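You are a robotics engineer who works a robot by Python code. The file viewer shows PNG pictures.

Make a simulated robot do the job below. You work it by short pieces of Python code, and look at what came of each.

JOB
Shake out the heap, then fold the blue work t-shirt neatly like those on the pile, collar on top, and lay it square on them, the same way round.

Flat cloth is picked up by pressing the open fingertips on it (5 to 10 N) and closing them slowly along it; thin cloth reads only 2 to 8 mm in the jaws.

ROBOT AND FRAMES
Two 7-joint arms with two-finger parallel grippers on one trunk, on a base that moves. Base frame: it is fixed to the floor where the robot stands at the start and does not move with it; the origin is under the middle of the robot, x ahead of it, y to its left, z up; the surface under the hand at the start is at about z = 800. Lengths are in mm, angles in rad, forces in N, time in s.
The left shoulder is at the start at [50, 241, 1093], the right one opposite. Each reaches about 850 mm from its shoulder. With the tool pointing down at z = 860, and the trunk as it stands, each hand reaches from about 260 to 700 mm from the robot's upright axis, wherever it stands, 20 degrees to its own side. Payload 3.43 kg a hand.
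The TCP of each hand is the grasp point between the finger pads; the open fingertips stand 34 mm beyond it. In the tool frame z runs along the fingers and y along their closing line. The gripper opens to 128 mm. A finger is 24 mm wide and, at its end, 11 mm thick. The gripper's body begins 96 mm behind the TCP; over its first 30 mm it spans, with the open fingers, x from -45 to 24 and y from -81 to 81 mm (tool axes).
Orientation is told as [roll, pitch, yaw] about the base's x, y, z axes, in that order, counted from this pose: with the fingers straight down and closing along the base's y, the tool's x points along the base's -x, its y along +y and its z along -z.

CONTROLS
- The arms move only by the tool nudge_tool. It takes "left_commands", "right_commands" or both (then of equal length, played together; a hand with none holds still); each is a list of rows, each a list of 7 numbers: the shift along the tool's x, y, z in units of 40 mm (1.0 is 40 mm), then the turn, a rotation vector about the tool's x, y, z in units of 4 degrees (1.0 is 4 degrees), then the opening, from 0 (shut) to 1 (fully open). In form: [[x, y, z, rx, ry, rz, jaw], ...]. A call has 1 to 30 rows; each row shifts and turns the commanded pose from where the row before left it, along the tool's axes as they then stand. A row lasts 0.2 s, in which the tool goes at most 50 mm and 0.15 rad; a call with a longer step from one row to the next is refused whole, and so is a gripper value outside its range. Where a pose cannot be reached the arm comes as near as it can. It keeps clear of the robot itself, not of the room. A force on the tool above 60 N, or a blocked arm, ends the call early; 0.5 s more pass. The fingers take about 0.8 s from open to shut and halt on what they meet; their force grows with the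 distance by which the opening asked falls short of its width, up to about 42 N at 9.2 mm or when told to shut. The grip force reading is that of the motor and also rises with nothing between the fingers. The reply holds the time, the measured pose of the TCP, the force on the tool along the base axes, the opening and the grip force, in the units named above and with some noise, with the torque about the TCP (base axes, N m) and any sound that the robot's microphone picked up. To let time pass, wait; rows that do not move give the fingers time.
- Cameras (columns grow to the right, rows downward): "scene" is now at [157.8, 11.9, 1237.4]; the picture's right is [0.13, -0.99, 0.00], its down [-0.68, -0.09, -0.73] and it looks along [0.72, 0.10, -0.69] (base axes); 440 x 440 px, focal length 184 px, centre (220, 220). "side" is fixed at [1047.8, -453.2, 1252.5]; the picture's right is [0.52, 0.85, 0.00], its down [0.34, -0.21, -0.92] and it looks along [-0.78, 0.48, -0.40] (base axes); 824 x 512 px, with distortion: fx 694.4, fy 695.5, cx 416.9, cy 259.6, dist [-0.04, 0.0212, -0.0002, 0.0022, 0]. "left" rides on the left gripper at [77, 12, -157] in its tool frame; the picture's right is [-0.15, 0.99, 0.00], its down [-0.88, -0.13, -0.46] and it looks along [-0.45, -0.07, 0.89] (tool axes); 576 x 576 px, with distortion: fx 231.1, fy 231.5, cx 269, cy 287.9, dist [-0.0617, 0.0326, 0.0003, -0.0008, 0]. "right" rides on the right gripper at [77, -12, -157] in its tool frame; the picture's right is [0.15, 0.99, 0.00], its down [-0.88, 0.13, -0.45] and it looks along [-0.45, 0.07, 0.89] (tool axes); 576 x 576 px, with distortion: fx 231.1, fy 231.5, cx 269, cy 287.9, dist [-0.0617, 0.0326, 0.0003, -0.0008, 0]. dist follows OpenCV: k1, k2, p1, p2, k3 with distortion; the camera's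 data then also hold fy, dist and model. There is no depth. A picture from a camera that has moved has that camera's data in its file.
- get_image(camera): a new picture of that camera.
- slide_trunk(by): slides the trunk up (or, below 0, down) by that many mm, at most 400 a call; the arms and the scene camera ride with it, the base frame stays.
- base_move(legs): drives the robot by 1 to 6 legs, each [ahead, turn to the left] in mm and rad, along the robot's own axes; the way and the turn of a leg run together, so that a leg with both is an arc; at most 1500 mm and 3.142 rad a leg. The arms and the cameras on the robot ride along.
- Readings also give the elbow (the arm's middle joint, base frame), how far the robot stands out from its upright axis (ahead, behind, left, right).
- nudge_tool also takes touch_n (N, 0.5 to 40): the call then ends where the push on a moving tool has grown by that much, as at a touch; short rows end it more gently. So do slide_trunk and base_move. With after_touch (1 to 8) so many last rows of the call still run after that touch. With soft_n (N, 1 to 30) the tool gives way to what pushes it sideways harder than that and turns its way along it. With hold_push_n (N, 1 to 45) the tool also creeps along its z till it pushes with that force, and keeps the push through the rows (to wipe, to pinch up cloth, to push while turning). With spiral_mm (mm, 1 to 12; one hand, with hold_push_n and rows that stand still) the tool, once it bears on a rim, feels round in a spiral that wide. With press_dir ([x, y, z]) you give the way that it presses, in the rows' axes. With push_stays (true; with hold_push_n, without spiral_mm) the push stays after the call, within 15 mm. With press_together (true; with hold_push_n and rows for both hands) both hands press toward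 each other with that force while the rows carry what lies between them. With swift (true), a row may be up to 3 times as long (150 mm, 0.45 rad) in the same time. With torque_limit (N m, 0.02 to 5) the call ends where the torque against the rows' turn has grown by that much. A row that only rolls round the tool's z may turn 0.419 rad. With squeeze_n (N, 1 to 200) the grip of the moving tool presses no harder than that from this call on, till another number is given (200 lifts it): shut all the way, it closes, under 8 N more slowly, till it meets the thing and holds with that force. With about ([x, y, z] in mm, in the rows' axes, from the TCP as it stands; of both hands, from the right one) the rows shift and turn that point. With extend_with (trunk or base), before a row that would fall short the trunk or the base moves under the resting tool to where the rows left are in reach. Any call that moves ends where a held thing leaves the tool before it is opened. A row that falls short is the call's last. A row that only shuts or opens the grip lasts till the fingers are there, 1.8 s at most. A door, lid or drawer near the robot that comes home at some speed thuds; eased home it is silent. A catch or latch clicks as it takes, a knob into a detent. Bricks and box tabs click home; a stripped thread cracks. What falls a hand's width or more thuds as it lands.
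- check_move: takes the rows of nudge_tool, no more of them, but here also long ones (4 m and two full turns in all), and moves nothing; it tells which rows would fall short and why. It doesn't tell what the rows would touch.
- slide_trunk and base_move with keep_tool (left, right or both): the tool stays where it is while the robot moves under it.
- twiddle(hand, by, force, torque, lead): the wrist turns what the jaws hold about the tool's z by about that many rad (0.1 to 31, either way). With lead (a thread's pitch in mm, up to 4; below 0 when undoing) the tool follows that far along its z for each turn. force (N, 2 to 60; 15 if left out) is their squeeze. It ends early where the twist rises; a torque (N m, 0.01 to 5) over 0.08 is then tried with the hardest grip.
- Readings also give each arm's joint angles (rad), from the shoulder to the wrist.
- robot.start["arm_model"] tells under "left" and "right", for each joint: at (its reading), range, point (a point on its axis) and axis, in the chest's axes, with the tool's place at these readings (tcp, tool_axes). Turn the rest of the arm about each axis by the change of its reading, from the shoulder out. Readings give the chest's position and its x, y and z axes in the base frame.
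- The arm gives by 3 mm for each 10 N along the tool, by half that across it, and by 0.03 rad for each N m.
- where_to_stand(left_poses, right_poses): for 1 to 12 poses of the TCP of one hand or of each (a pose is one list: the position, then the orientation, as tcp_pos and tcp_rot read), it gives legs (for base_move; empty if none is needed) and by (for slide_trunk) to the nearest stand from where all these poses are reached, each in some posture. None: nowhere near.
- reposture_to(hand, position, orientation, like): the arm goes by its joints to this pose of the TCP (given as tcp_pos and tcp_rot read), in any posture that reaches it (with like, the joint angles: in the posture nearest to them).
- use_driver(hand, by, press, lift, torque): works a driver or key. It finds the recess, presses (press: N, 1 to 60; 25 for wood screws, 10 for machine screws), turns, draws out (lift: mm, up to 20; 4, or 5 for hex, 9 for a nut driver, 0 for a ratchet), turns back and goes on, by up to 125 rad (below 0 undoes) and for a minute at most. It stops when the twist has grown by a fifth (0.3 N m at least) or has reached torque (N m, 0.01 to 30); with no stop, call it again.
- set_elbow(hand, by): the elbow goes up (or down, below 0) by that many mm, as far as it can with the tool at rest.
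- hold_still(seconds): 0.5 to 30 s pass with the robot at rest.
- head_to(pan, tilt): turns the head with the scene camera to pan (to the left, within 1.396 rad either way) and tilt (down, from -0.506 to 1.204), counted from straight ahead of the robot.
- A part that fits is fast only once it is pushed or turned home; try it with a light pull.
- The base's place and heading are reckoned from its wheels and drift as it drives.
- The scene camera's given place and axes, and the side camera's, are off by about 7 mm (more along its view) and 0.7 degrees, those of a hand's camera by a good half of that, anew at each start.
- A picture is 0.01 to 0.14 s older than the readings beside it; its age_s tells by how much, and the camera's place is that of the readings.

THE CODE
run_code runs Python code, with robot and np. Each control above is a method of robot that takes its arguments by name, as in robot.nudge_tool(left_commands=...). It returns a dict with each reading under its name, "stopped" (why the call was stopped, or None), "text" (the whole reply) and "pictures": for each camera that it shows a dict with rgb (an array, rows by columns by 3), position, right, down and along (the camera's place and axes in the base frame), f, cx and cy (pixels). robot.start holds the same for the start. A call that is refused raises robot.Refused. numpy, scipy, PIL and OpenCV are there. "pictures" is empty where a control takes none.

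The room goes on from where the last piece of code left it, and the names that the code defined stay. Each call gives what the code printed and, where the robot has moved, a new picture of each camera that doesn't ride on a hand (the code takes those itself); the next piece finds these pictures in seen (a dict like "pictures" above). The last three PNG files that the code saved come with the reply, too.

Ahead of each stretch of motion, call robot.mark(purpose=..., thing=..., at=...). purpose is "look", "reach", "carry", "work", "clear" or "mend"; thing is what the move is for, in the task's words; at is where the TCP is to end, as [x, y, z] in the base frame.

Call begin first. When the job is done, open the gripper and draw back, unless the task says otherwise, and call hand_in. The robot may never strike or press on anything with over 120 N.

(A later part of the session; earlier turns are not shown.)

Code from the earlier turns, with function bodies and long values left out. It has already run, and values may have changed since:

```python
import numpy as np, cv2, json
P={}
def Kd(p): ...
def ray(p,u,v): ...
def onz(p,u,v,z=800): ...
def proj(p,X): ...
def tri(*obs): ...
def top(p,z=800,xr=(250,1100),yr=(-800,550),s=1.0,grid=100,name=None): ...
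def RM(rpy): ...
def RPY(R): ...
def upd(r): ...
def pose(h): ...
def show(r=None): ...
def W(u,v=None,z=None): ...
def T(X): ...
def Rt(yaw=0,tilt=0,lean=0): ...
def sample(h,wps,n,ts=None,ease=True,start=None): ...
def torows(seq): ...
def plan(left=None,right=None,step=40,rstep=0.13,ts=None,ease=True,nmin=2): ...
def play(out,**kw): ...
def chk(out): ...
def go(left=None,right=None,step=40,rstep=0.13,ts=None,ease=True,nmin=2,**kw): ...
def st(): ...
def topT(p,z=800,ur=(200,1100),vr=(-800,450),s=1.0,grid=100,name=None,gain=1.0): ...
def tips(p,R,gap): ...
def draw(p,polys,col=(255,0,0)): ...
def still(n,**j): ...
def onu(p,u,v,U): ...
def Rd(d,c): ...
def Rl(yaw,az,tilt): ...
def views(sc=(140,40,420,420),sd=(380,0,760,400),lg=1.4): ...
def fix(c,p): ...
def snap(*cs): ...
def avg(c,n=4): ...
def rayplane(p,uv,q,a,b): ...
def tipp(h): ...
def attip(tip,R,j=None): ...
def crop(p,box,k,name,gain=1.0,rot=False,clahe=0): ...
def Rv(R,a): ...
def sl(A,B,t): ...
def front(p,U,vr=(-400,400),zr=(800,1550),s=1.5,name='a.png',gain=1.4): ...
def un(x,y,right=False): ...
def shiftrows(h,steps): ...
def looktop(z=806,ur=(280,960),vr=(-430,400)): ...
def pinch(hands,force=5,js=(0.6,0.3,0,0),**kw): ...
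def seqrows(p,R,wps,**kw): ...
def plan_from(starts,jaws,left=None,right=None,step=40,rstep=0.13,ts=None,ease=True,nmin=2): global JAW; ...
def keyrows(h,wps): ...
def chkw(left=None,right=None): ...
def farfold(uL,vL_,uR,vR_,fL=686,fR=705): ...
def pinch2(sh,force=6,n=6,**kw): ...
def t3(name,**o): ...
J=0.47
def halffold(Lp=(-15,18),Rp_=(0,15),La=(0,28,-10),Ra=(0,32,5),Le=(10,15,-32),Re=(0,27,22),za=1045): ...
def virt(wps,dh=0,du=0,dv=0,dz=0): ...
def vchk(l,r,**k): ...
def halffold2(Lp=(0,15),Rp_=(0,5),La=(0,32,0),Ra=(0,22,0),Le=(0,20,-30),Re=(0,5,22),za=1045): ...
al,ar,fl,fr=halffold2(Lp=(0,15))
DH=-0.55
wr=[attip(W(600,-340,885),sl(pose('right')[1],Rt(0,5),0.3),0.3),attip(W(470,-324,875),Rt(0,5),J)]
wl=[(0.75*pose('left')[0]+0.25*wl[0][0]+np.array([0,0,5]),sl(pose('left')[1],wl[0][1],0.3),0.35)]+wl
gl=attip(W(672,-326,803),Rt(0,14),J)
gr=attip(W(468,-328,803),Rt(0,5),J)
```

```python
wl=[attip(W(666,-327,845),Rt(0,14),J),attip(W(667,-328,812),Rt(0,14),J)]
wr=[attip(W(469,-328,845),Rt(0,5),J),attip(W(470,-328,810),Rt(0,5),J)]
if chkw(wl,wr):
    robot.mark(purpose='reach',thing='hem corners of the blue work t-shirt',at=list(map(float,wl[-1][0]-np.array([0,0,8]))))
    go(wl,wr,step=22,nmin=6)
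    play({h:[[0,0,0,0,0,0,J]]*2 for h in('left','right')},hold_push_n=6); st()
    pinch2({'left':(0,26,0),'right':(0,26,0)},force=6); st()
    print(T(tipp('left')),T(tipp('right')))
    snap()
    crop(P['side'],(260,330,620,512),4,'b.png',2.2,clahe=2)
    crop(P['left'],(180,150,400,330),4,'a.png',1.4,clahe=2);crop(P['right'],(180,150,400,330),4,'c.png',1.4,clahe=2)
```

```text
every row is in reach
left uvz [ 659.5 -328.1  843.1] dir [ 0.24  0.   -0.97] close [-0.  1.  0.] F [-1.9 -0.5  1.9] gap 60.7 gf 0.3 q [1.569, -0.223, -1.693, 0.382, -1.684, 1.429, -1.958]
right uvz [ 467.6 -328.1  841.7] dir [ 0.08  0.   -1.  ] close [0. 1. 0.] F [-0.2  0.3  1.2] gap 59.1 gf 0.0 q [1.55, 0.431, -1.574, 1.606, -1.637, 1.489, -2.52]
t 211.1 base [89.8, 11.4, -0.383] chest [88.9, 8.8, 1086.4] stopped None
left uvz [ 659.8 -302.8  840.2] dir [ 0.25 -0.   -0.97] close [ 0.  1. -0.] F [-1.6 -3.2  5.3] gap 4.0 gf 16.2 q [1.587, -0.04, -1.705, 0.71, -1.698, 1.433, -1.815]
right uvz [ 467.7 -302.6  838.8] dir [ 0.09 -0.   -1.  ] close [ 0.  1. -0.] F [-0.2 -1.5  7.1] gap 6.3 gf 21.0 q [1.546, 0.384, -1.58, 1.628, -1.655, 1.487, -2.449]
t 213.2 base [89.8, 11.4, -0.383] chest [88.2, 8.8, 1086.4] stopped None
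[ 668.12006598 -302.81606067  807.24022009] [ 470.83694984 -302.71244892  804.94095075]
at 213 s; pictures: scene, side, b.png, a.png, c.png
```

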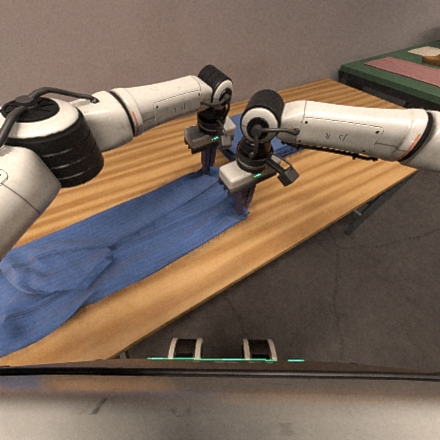

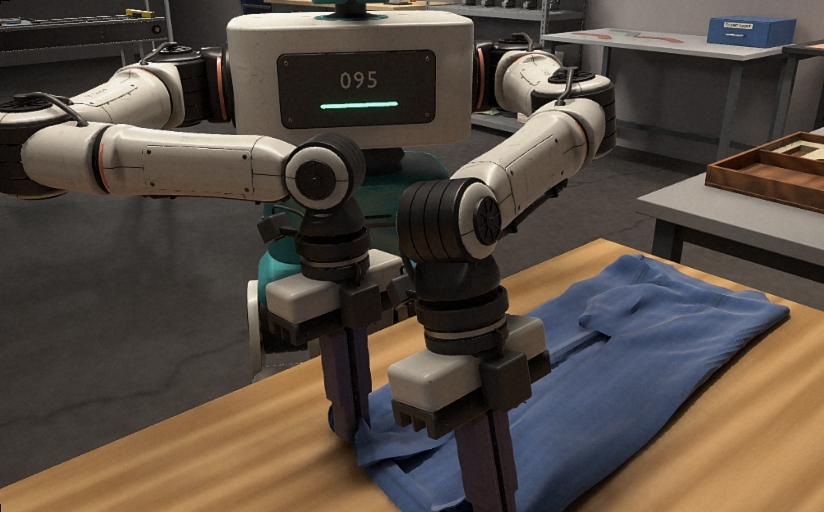

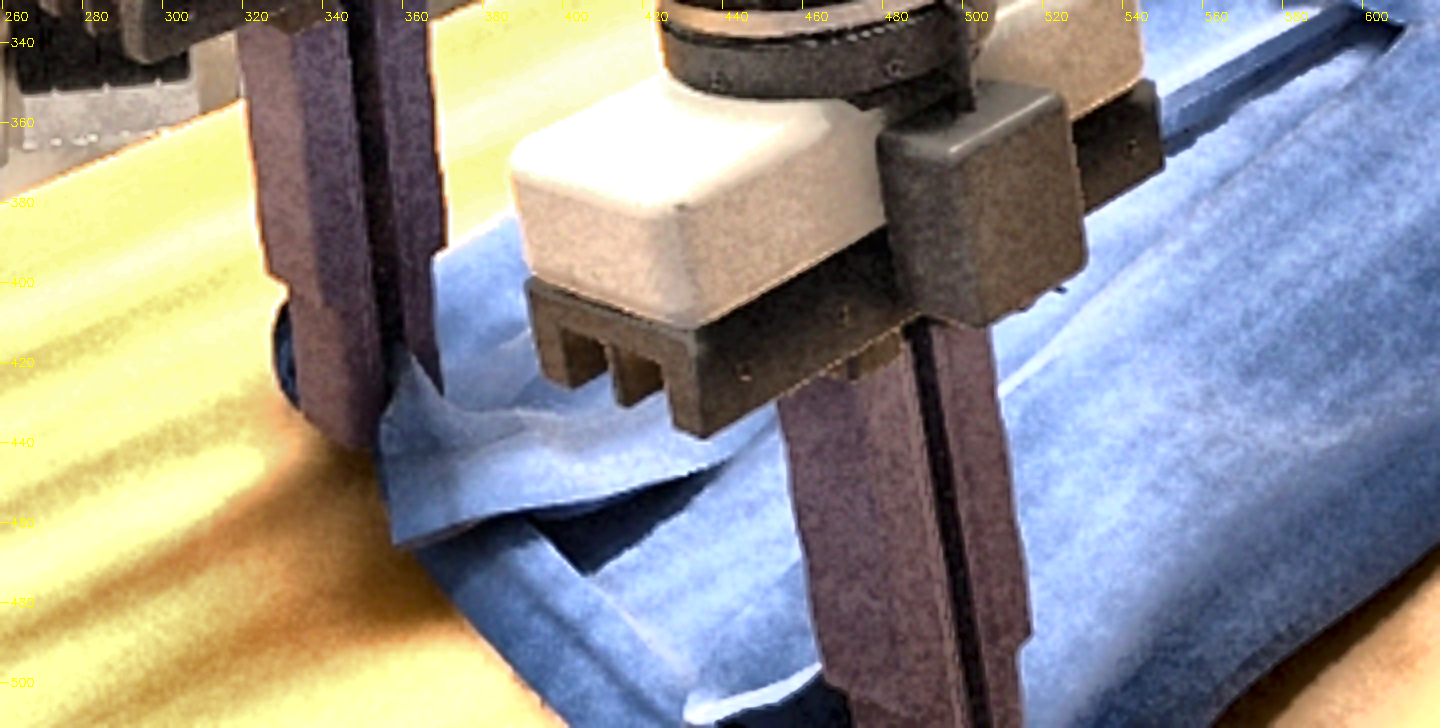

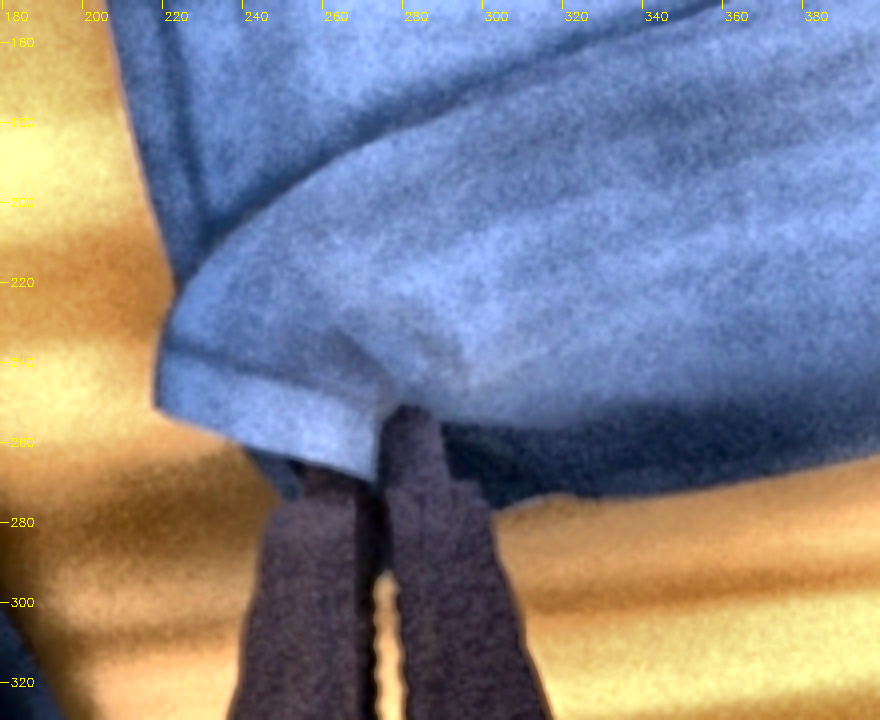

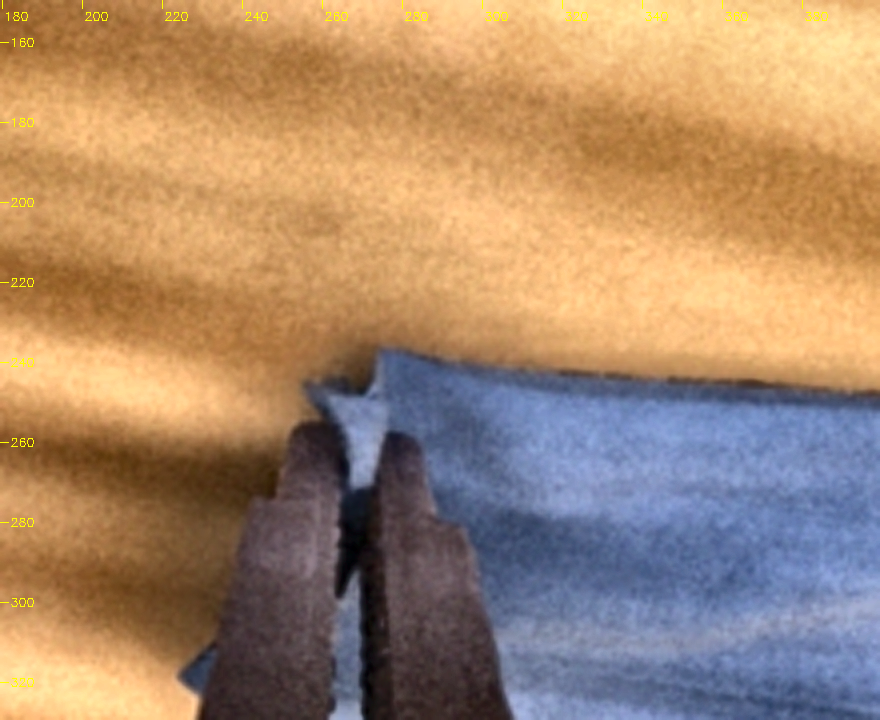

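```python
tL0=T(tipp('left')); tR0=T(tipp('right'))
RLp=Rt(0,14);RRp=Rt(0,5);RLa=Rt(0,30,0);RRa=Rt(0,20,0);RLe=Rt(0,20,-30);RRe=Rt(0,5,22)
def fw(v,z,t):
    A=sl(RLp,RLa,min(1,t/0.42)) if t<=0.53 else sl(RLa,RLe,(t-0.53)/0.47)
    B=sl(RRp,RRa,min(1,t/0.42)) if t<=0.53 else sl(RRa,RRe,(t-0.53)/0.47)
    s=(v+302)/546
    return attip(W(tL0[0]+1-31*s,v+6*s,z-3*s),A,0),attip(W(tR0[0]-1-31*s,v-4*s,z),B,0)
def fws(path):
    w=[fw(*p) for p in path]; return [a for a,b in w],[b for a,b in w]
wl,wr=fws([(-292,830,0.02),(-215,905,0.16)])
al2,ar2=fws([(-292,830,0.02),(-215,905,0.16),(-140,975,0.3),(-60,1040,0.45),(-20,1050,0.5)])
if chkw(al2,ar2):
    robot.mark(purpose='work',thing='fold the hem of the blue work t-shirt up to the collar',at=list(map(float,fw(244,830,1)[0][0])))
    go(wl,wr,step=25,nmin=7); st()
    snap()
    crop(P['side'],(300,230,700,512),3.5,'b.png',2.2,clahe=2)
    crop(P['scene'],(100,100,300,280),6,'a.png',1.5,clahe=2)
```

```text
every row is in reach
left uvz [ 654.  -213.3  934.4] dir [ 0.34  0.   -0.94] close [-0.  1.  0.] F [-2.2 -0.3 -0.2] gap 3.6 gf 15.6 q [1.792, 0.332, -1.684, 1.344, -1.702, 1.574, -1.587]
right uvz [ 458.7 -215.7  935.5] dir [ 0.18  0.   -0.98] close [0. 1. 0.] F [ 0.7  0.2 -2. ] gap 6.3 gf 20.0 q [1.702, 0.258, -1.457, 1.758, -1.567, 1.583, -2.19]
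t 215.4 base [89.8, 11.4, -0.383] chest [89.1, 8.7, 1086.3] stopped None
at 215 s; pictures: scene, side, b.png, a.png
```

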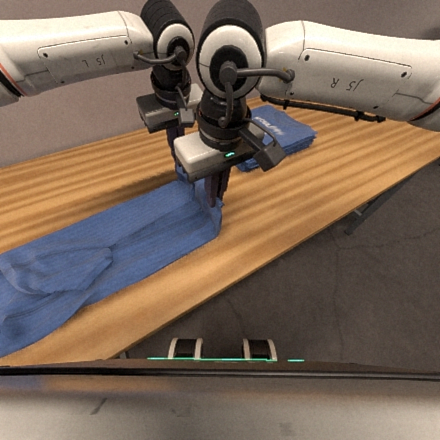

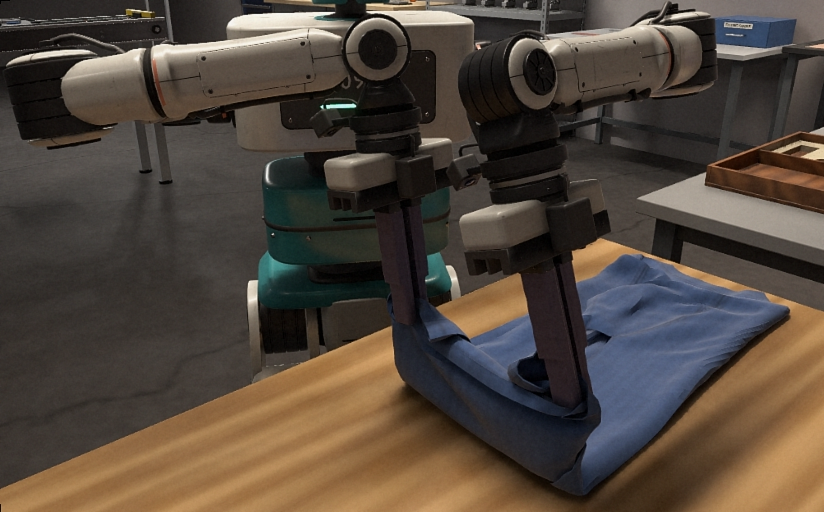

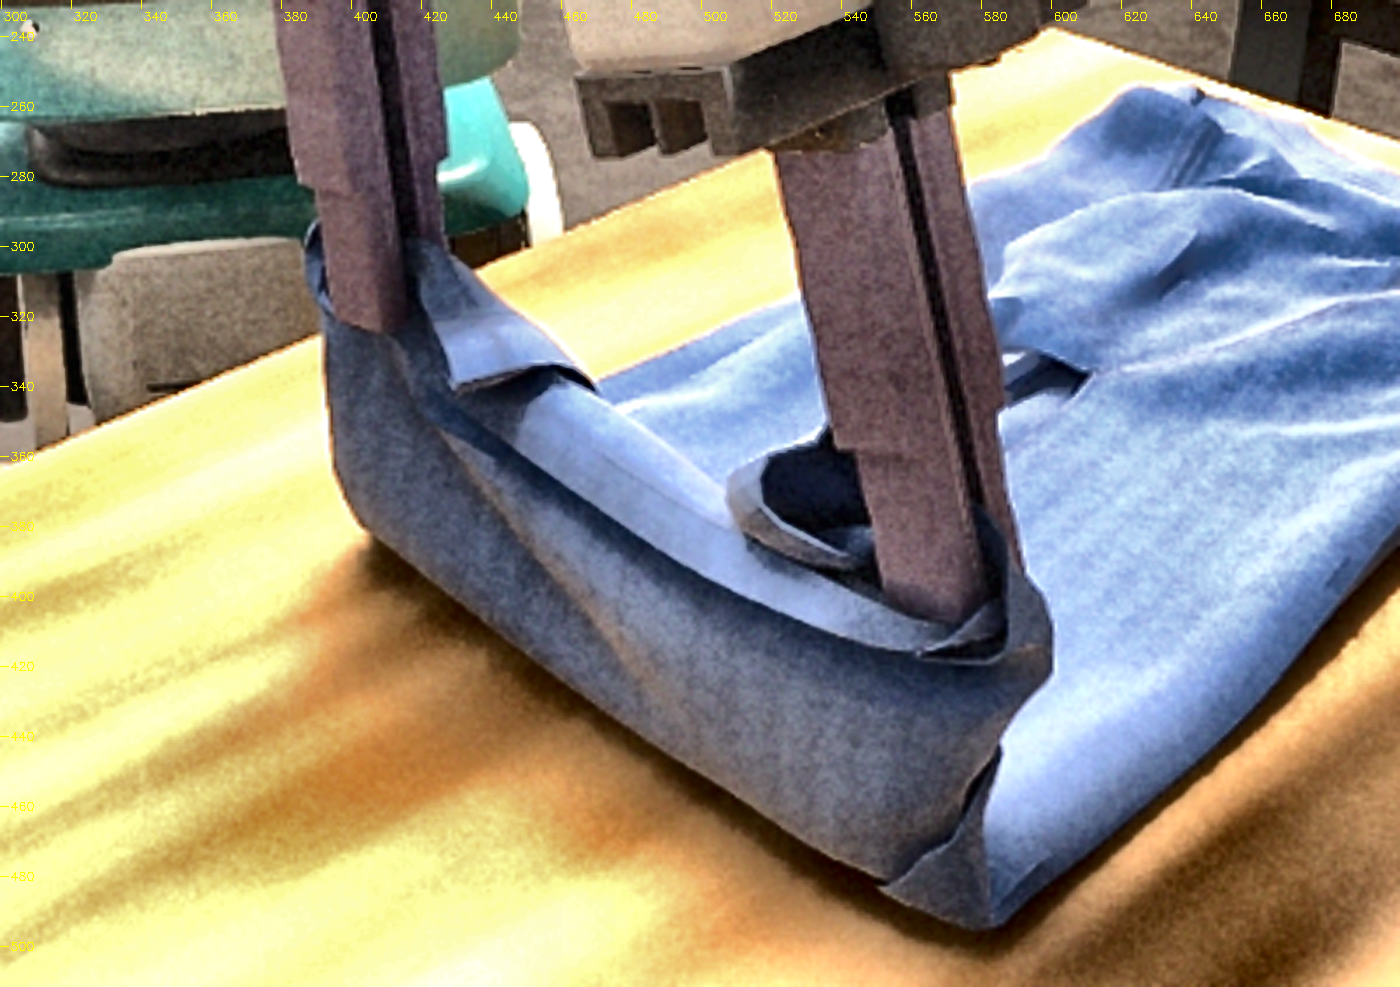

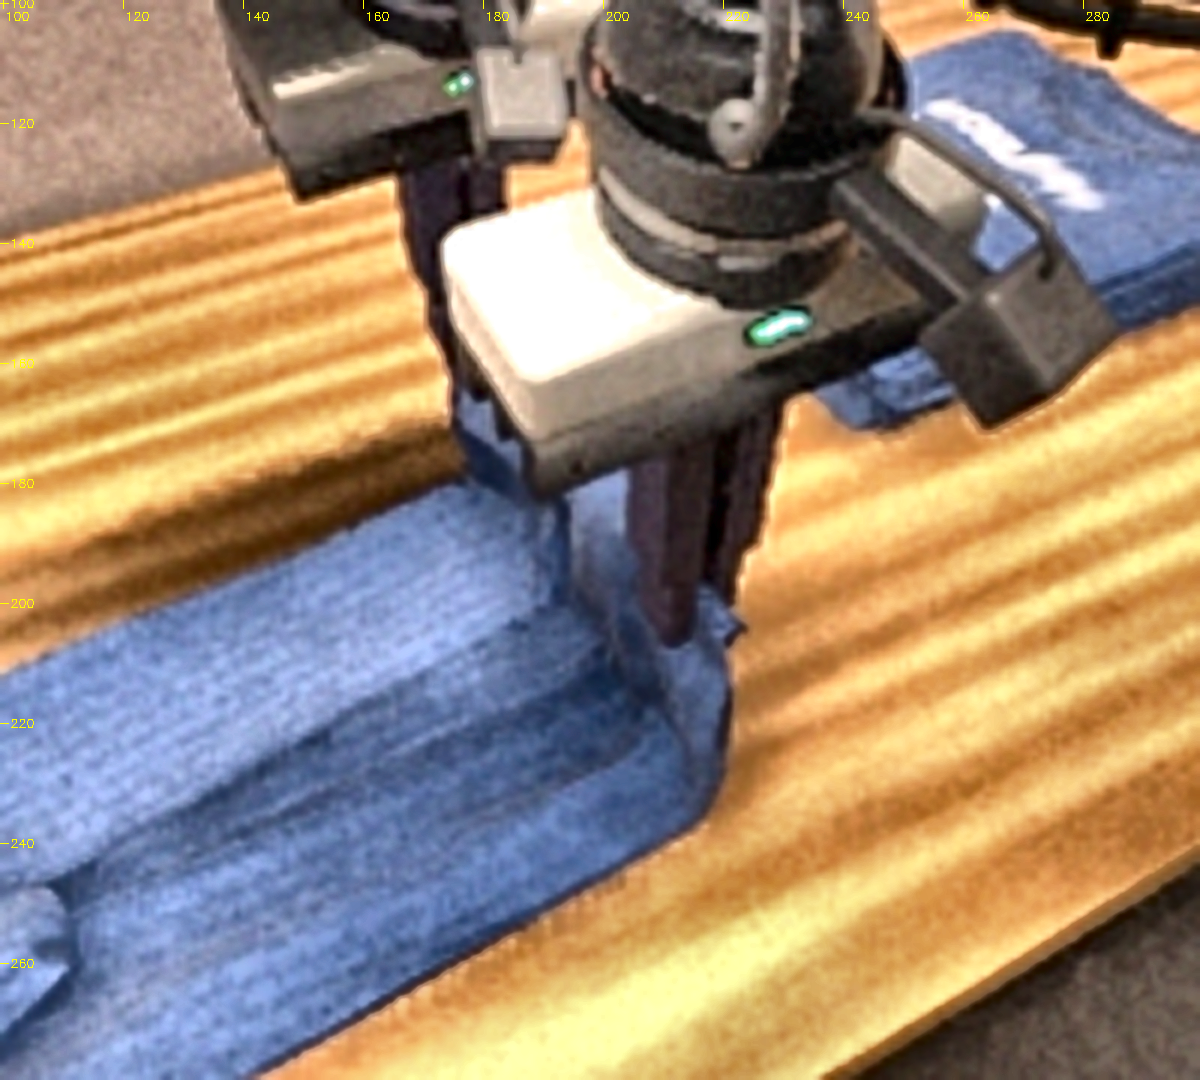

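```python
wl,wr=fws([(-140,972,0.3),(-60,1035,0.45),(-20,1045,0.5)])
if chkw(wl,wr):
    go(wl,wr,step=35,nmin=8); st()
    snap()
    crop(P['side'],(400,100,824,460),3,'b.png',2.2,clahe=2)
    l2,r2=fws([(-20,1045,0.5),(60,992,0.65),(150,912,0.82),(215,855,0.95),(244,832,1.0)])
    for dh in(0.6,0.7,0.8): vchk(l2,r2,dh=dh)
```

```text
every row is in reach
left uvz [ 634.9  -17.6 1072.2] dir [ 0.5  -0.   -0.87] close [0. 1. 0.] F [-2.2 -0.9 -0.6] gap 3.6 gf 15.5 q [2.107, 0.895, -1.569, 1.965, -1.632, 1.847, -1.6]
right uvz [ 442.4  -22.2 1077.3] dir [ 0.34  0.   -0.94] close [-0.  1.  0.] F [ 0.1 -2.2 -1.1] gap 6.3 gf 20.5 q [2.046, -0.23, -1.243, 1.52, -1.445, 1.684, -1.874]
t 217.8 base [89.8, 11.4, -0.383] chest [89.1, 8.7, 1086.3] stopped None
{'dh': 0.6} every row is in reach
{'dh': 0.7} right hand would fall short: row 1, 2 (row 1: the arm would meet the robot's body; short by 150.0 mm and 0.436 rad; another posture of the arm reaches the last pose; with extend_with the robot looks for a place from which the rows are in reach)
{'dh': 0.8} left hand would fall short: row 1 (row 1: the arm would meet the other arm; short by 22.0 mm and 0.035 rad; another posture of the arm reaches the last pose; with extend_with the robot looks for a place from which the rows are in reach)
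right hand would fall short: row 1 (row 1: the arm would meet the robot's body; short by 197.0 mm and 0.576 rad; another posture of the arm reaches the last pose; with extend_with the robot looks for a place from which the rows are in reach)
at 218 s; pictures: scene, side, b.png
```

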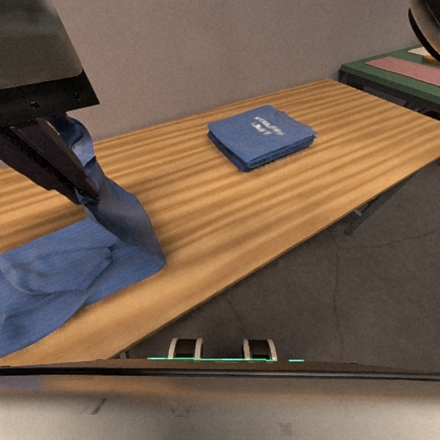

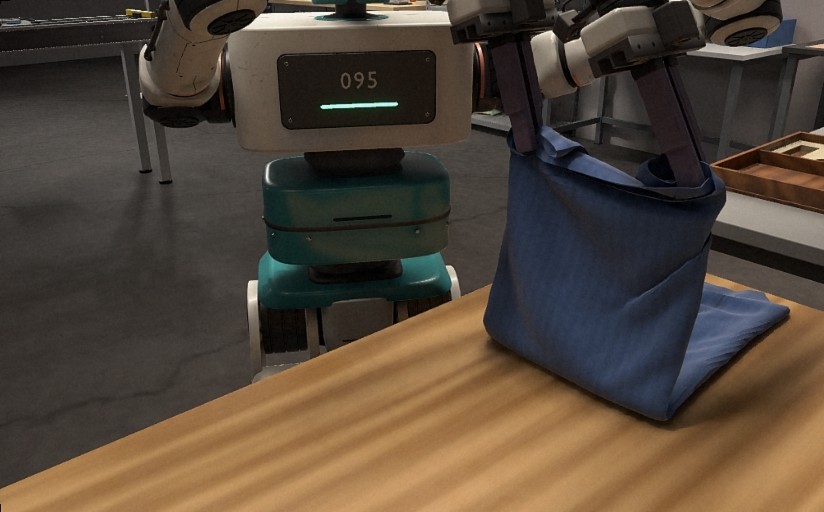

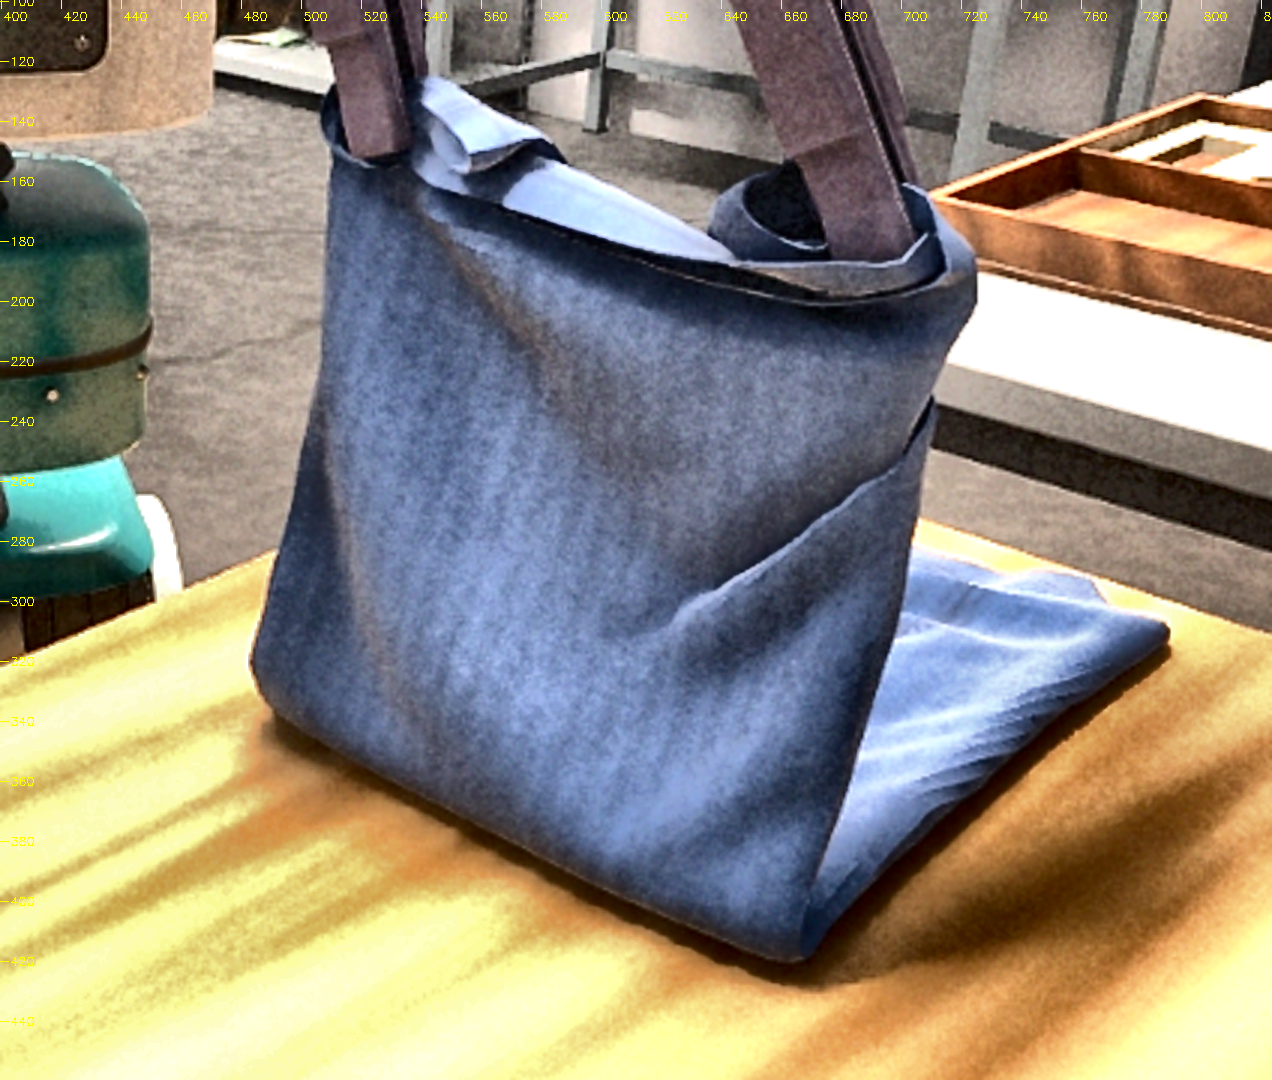

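```python
def arcchk(dh,l2,r2,n=6,dz=0):
    cl=[(pose('left')[0],pose('left')[1],0)]; cr=[(pose('right')[0],pose('right')[1],0)]
    a=[virt(cl,dh=dh*(i+1)/n,dz=dz)[0] for i in range(n)]; b=[virt(cr,dh=dh*(i+1)/n,dz=dz)[0] for i in range(n)]
    print(dh,end=' '); return chkw(a+virt(l2,dh=dh,dz=dz),b+virt(r2,dh=dh,dz=dz))
l2,r2=fws([(20,1025,0.57),(60,992,0.65),(150,912,0.82),(215,855,0.95),(244,832,1.0),(300,828,1.0)])
for dh in(0.55,0.65,0.75,0.9,1.05): arcchk(dh,l2,r2)
for uv in [(490,338),(666,420)]: print(T(onz(P['side'],*uv,805)).round())
```

```text
0.55 right hand would fall short: row 12 (row 12: the arm would meet the robot's body; short by 30.0 mm and 0.0 rad; no clear posture reaches the last pose from here; it does with the tool turned by [0.227, 0.087, 0.087] rad about the base axes; with extend_with the robot looks for a place from which the rows are in reach)
0.65 every row is in reach
0.75 left hand would fall short: row 12 (row 12: joint 7 at its end (1 is at the shoulder); short by 6.0 mm and 0.0 rad; another posture of the arm reaches the last pose; with extend_with the robot looks for a place from which the rows are in reach)
0.9 left hand would fall short: row 6, 12 (row 6: the arm would meet the robot's body; short by 13.0 mm and 0.017 rad; another posture of the arm reaches the last pose; with extend_with the robot looks for a place from which the rows are in reach)
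1.05 left hand would fall short: row 6, 7, 11, 12 (row 6: the arm would meet the robot's body; short by 95.0 mm and 0.175 rad; another posture of the arm reaches the last pose; with extend_with the robot looks for a place from which the rows are in reach)
[437. -60. 805.]
[675. -45. 805.]
at 218 s; pictures: scene, side
```

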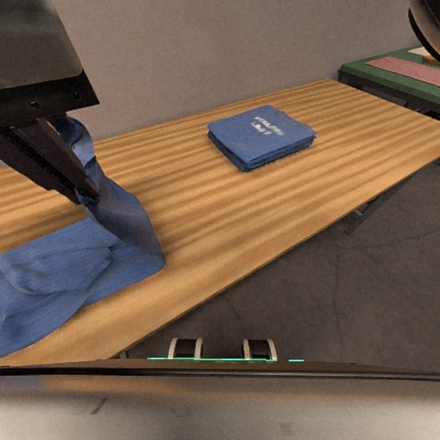

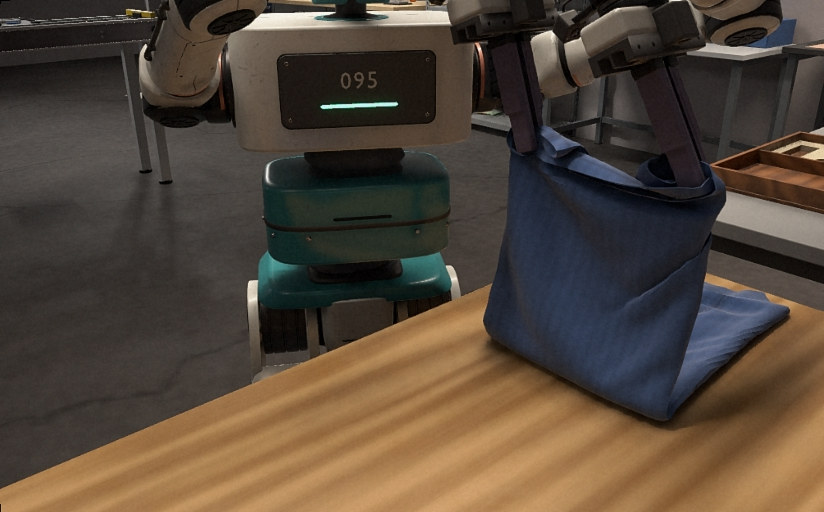

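```python
r=upd(robot.base_move(legs=[[0,0.68]],keep_tool='both')); st()
looktop(808,(350,800),(-200,400))
crop(P['side'],(400,100,824,460),3,'b.png',2.2,clahe=2)
print(T(tipp('left')),T(tipp('right')))
```

```text
left uvz [ 634.7   -7.1 1072. ] dir [ 0.5   0.01 -0.86] close [-0.02  1.    0.  ] F [-0.8 -1.2  1.4] gap 3.6 gf 16.0 q [2.002, -0.01, -1.517, 1.262, -1.658, 1.538, -1.976]
right uvz [ 442.6  -15.8 1077.3] dir [ 0.34  0.01 -0.94] close [-0.02  1.    0.  ] F [ 0.1  1.2 -1. ] gap 6.3 gf 19.7 q [2.03, 0.374, -1.255, 2.012, -1.309, 1.883, -1.339]
t 224.3 base [85.8, 8.9, 0.319] chest [89.0, 8.7, 1087.0] stopped None
[ 651.75140637   -6.77465618 1042.61312729] [ 454.12386682  -15.56850002 1045.32649596]
at 225 s; pictures: scene, side, a.png, c.png, b.png
```

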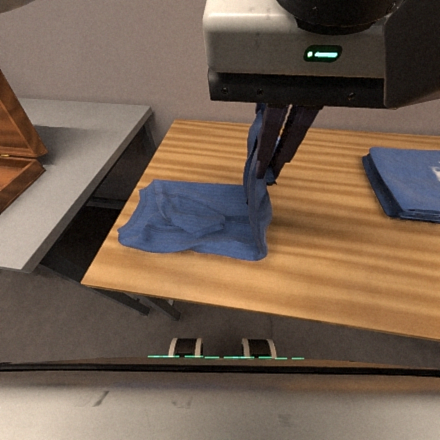

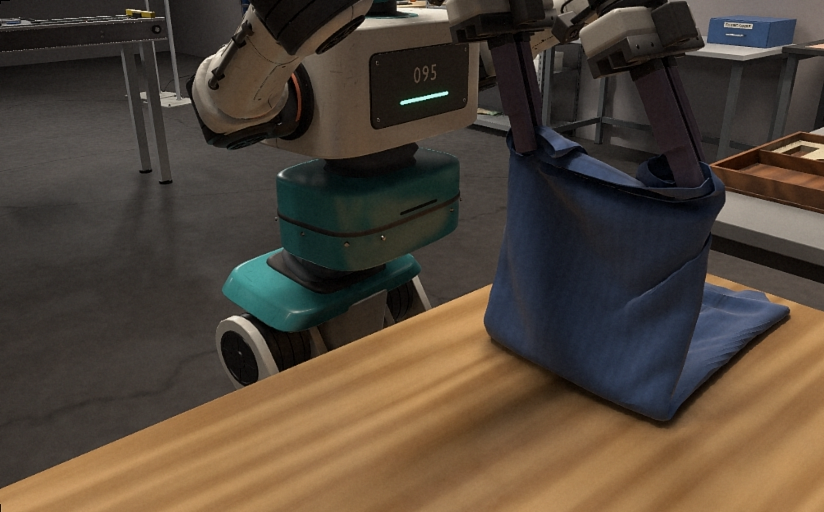

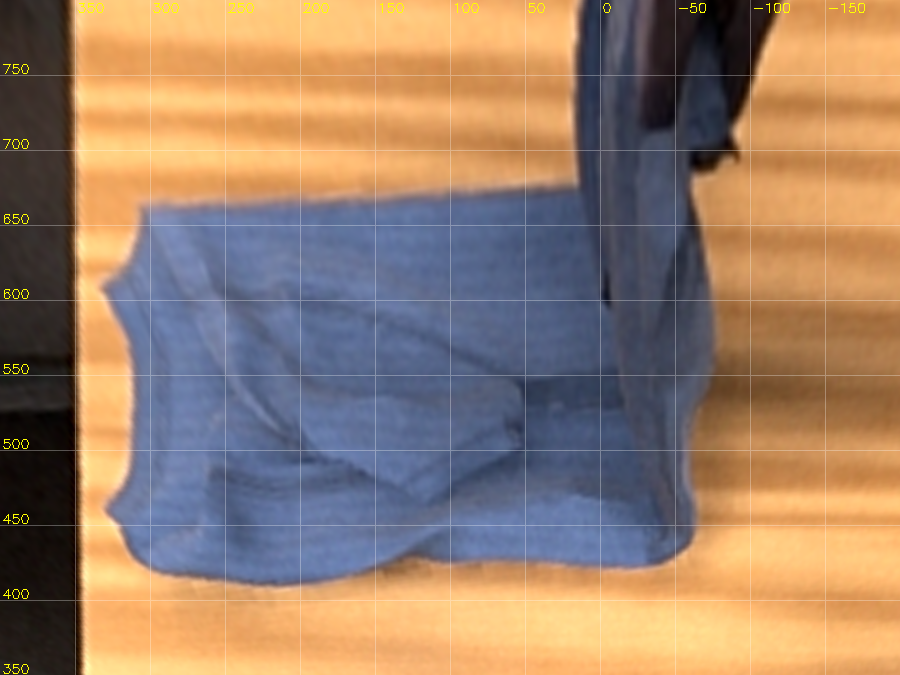

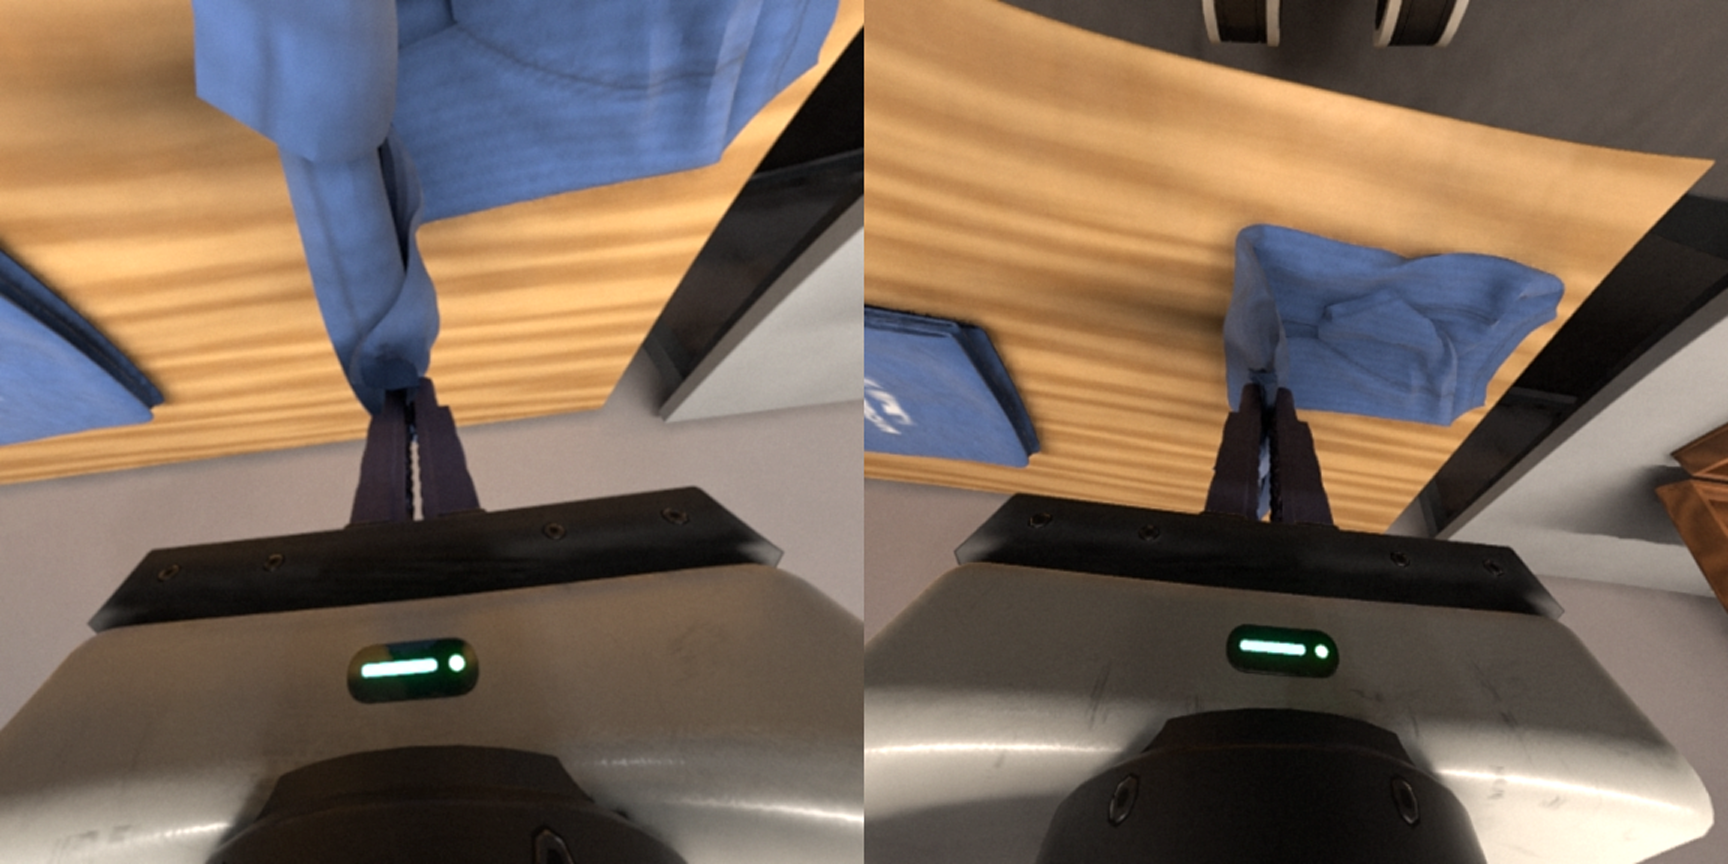

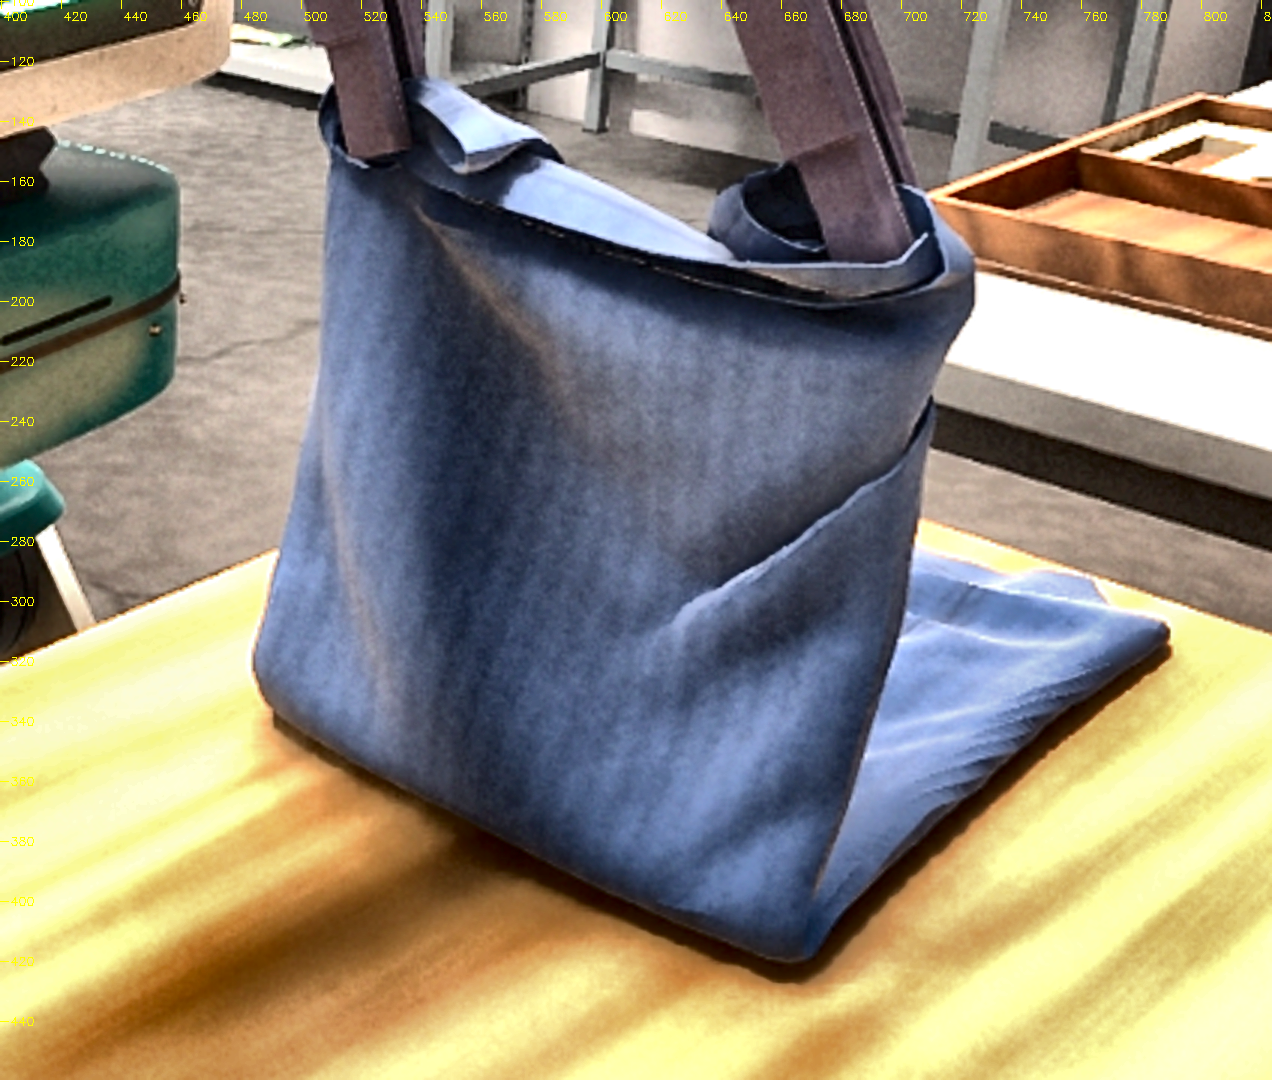

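```python
RLe=Rt(0,18,-34);RRe=Rt(0,5,16)
l2,r2=fws([(25,1022,0.58),(70,985,0.67),(150,914,0.82),(215,860,0.95),(246,836,1.0)])
if chkw(l2,r2):
    robot.mark(purpose='work',thing='fold the hem of the blue work t-shirt up to the collar',at=list(map(float,l2[-1][0])))
    go(l2,r2,step=30,nmin=12); st()
    looktop(812,(350,800),(-200,400))
    crop(P['side'],(460,180,824,440),4,'b.png',2.2,clahe=2)
    print(T(tipp('left')),T(tipp('right')))
```

```text
every row is in reach
left uvz [629.3 271.1 860.3] dir [ 0.26 -0.56 -0.79] close [ 0.17  0.83 -0.53] F [-4.  -1.4 -0.4] gap 3.6 gf 15.5 q [1.339, 0.871, -1.342, 1.391, -1.23, 1.138, -2.983]
right uvz [436.2 232.7 868.2] dir [ 0.09  0.28 -0.96] close [-0.02  0.96  0.27] F [ 0.9 -1.1  0.4] gap 6.3 gf 19.9 q [1.662, -0.157, -1.637, 1.501, -1.632, 1.246, -1.326]
t 228.1 base [85.8, 8.9, 0.319] chest [89.0, 8.6, 1087.9] stopped None
[638.00401099 252.13121744 833.46541376] [439.2170627  242.07641574 835.65296185]
at 229 s; pictures: scene, side, a.png, c.png, b.png
```

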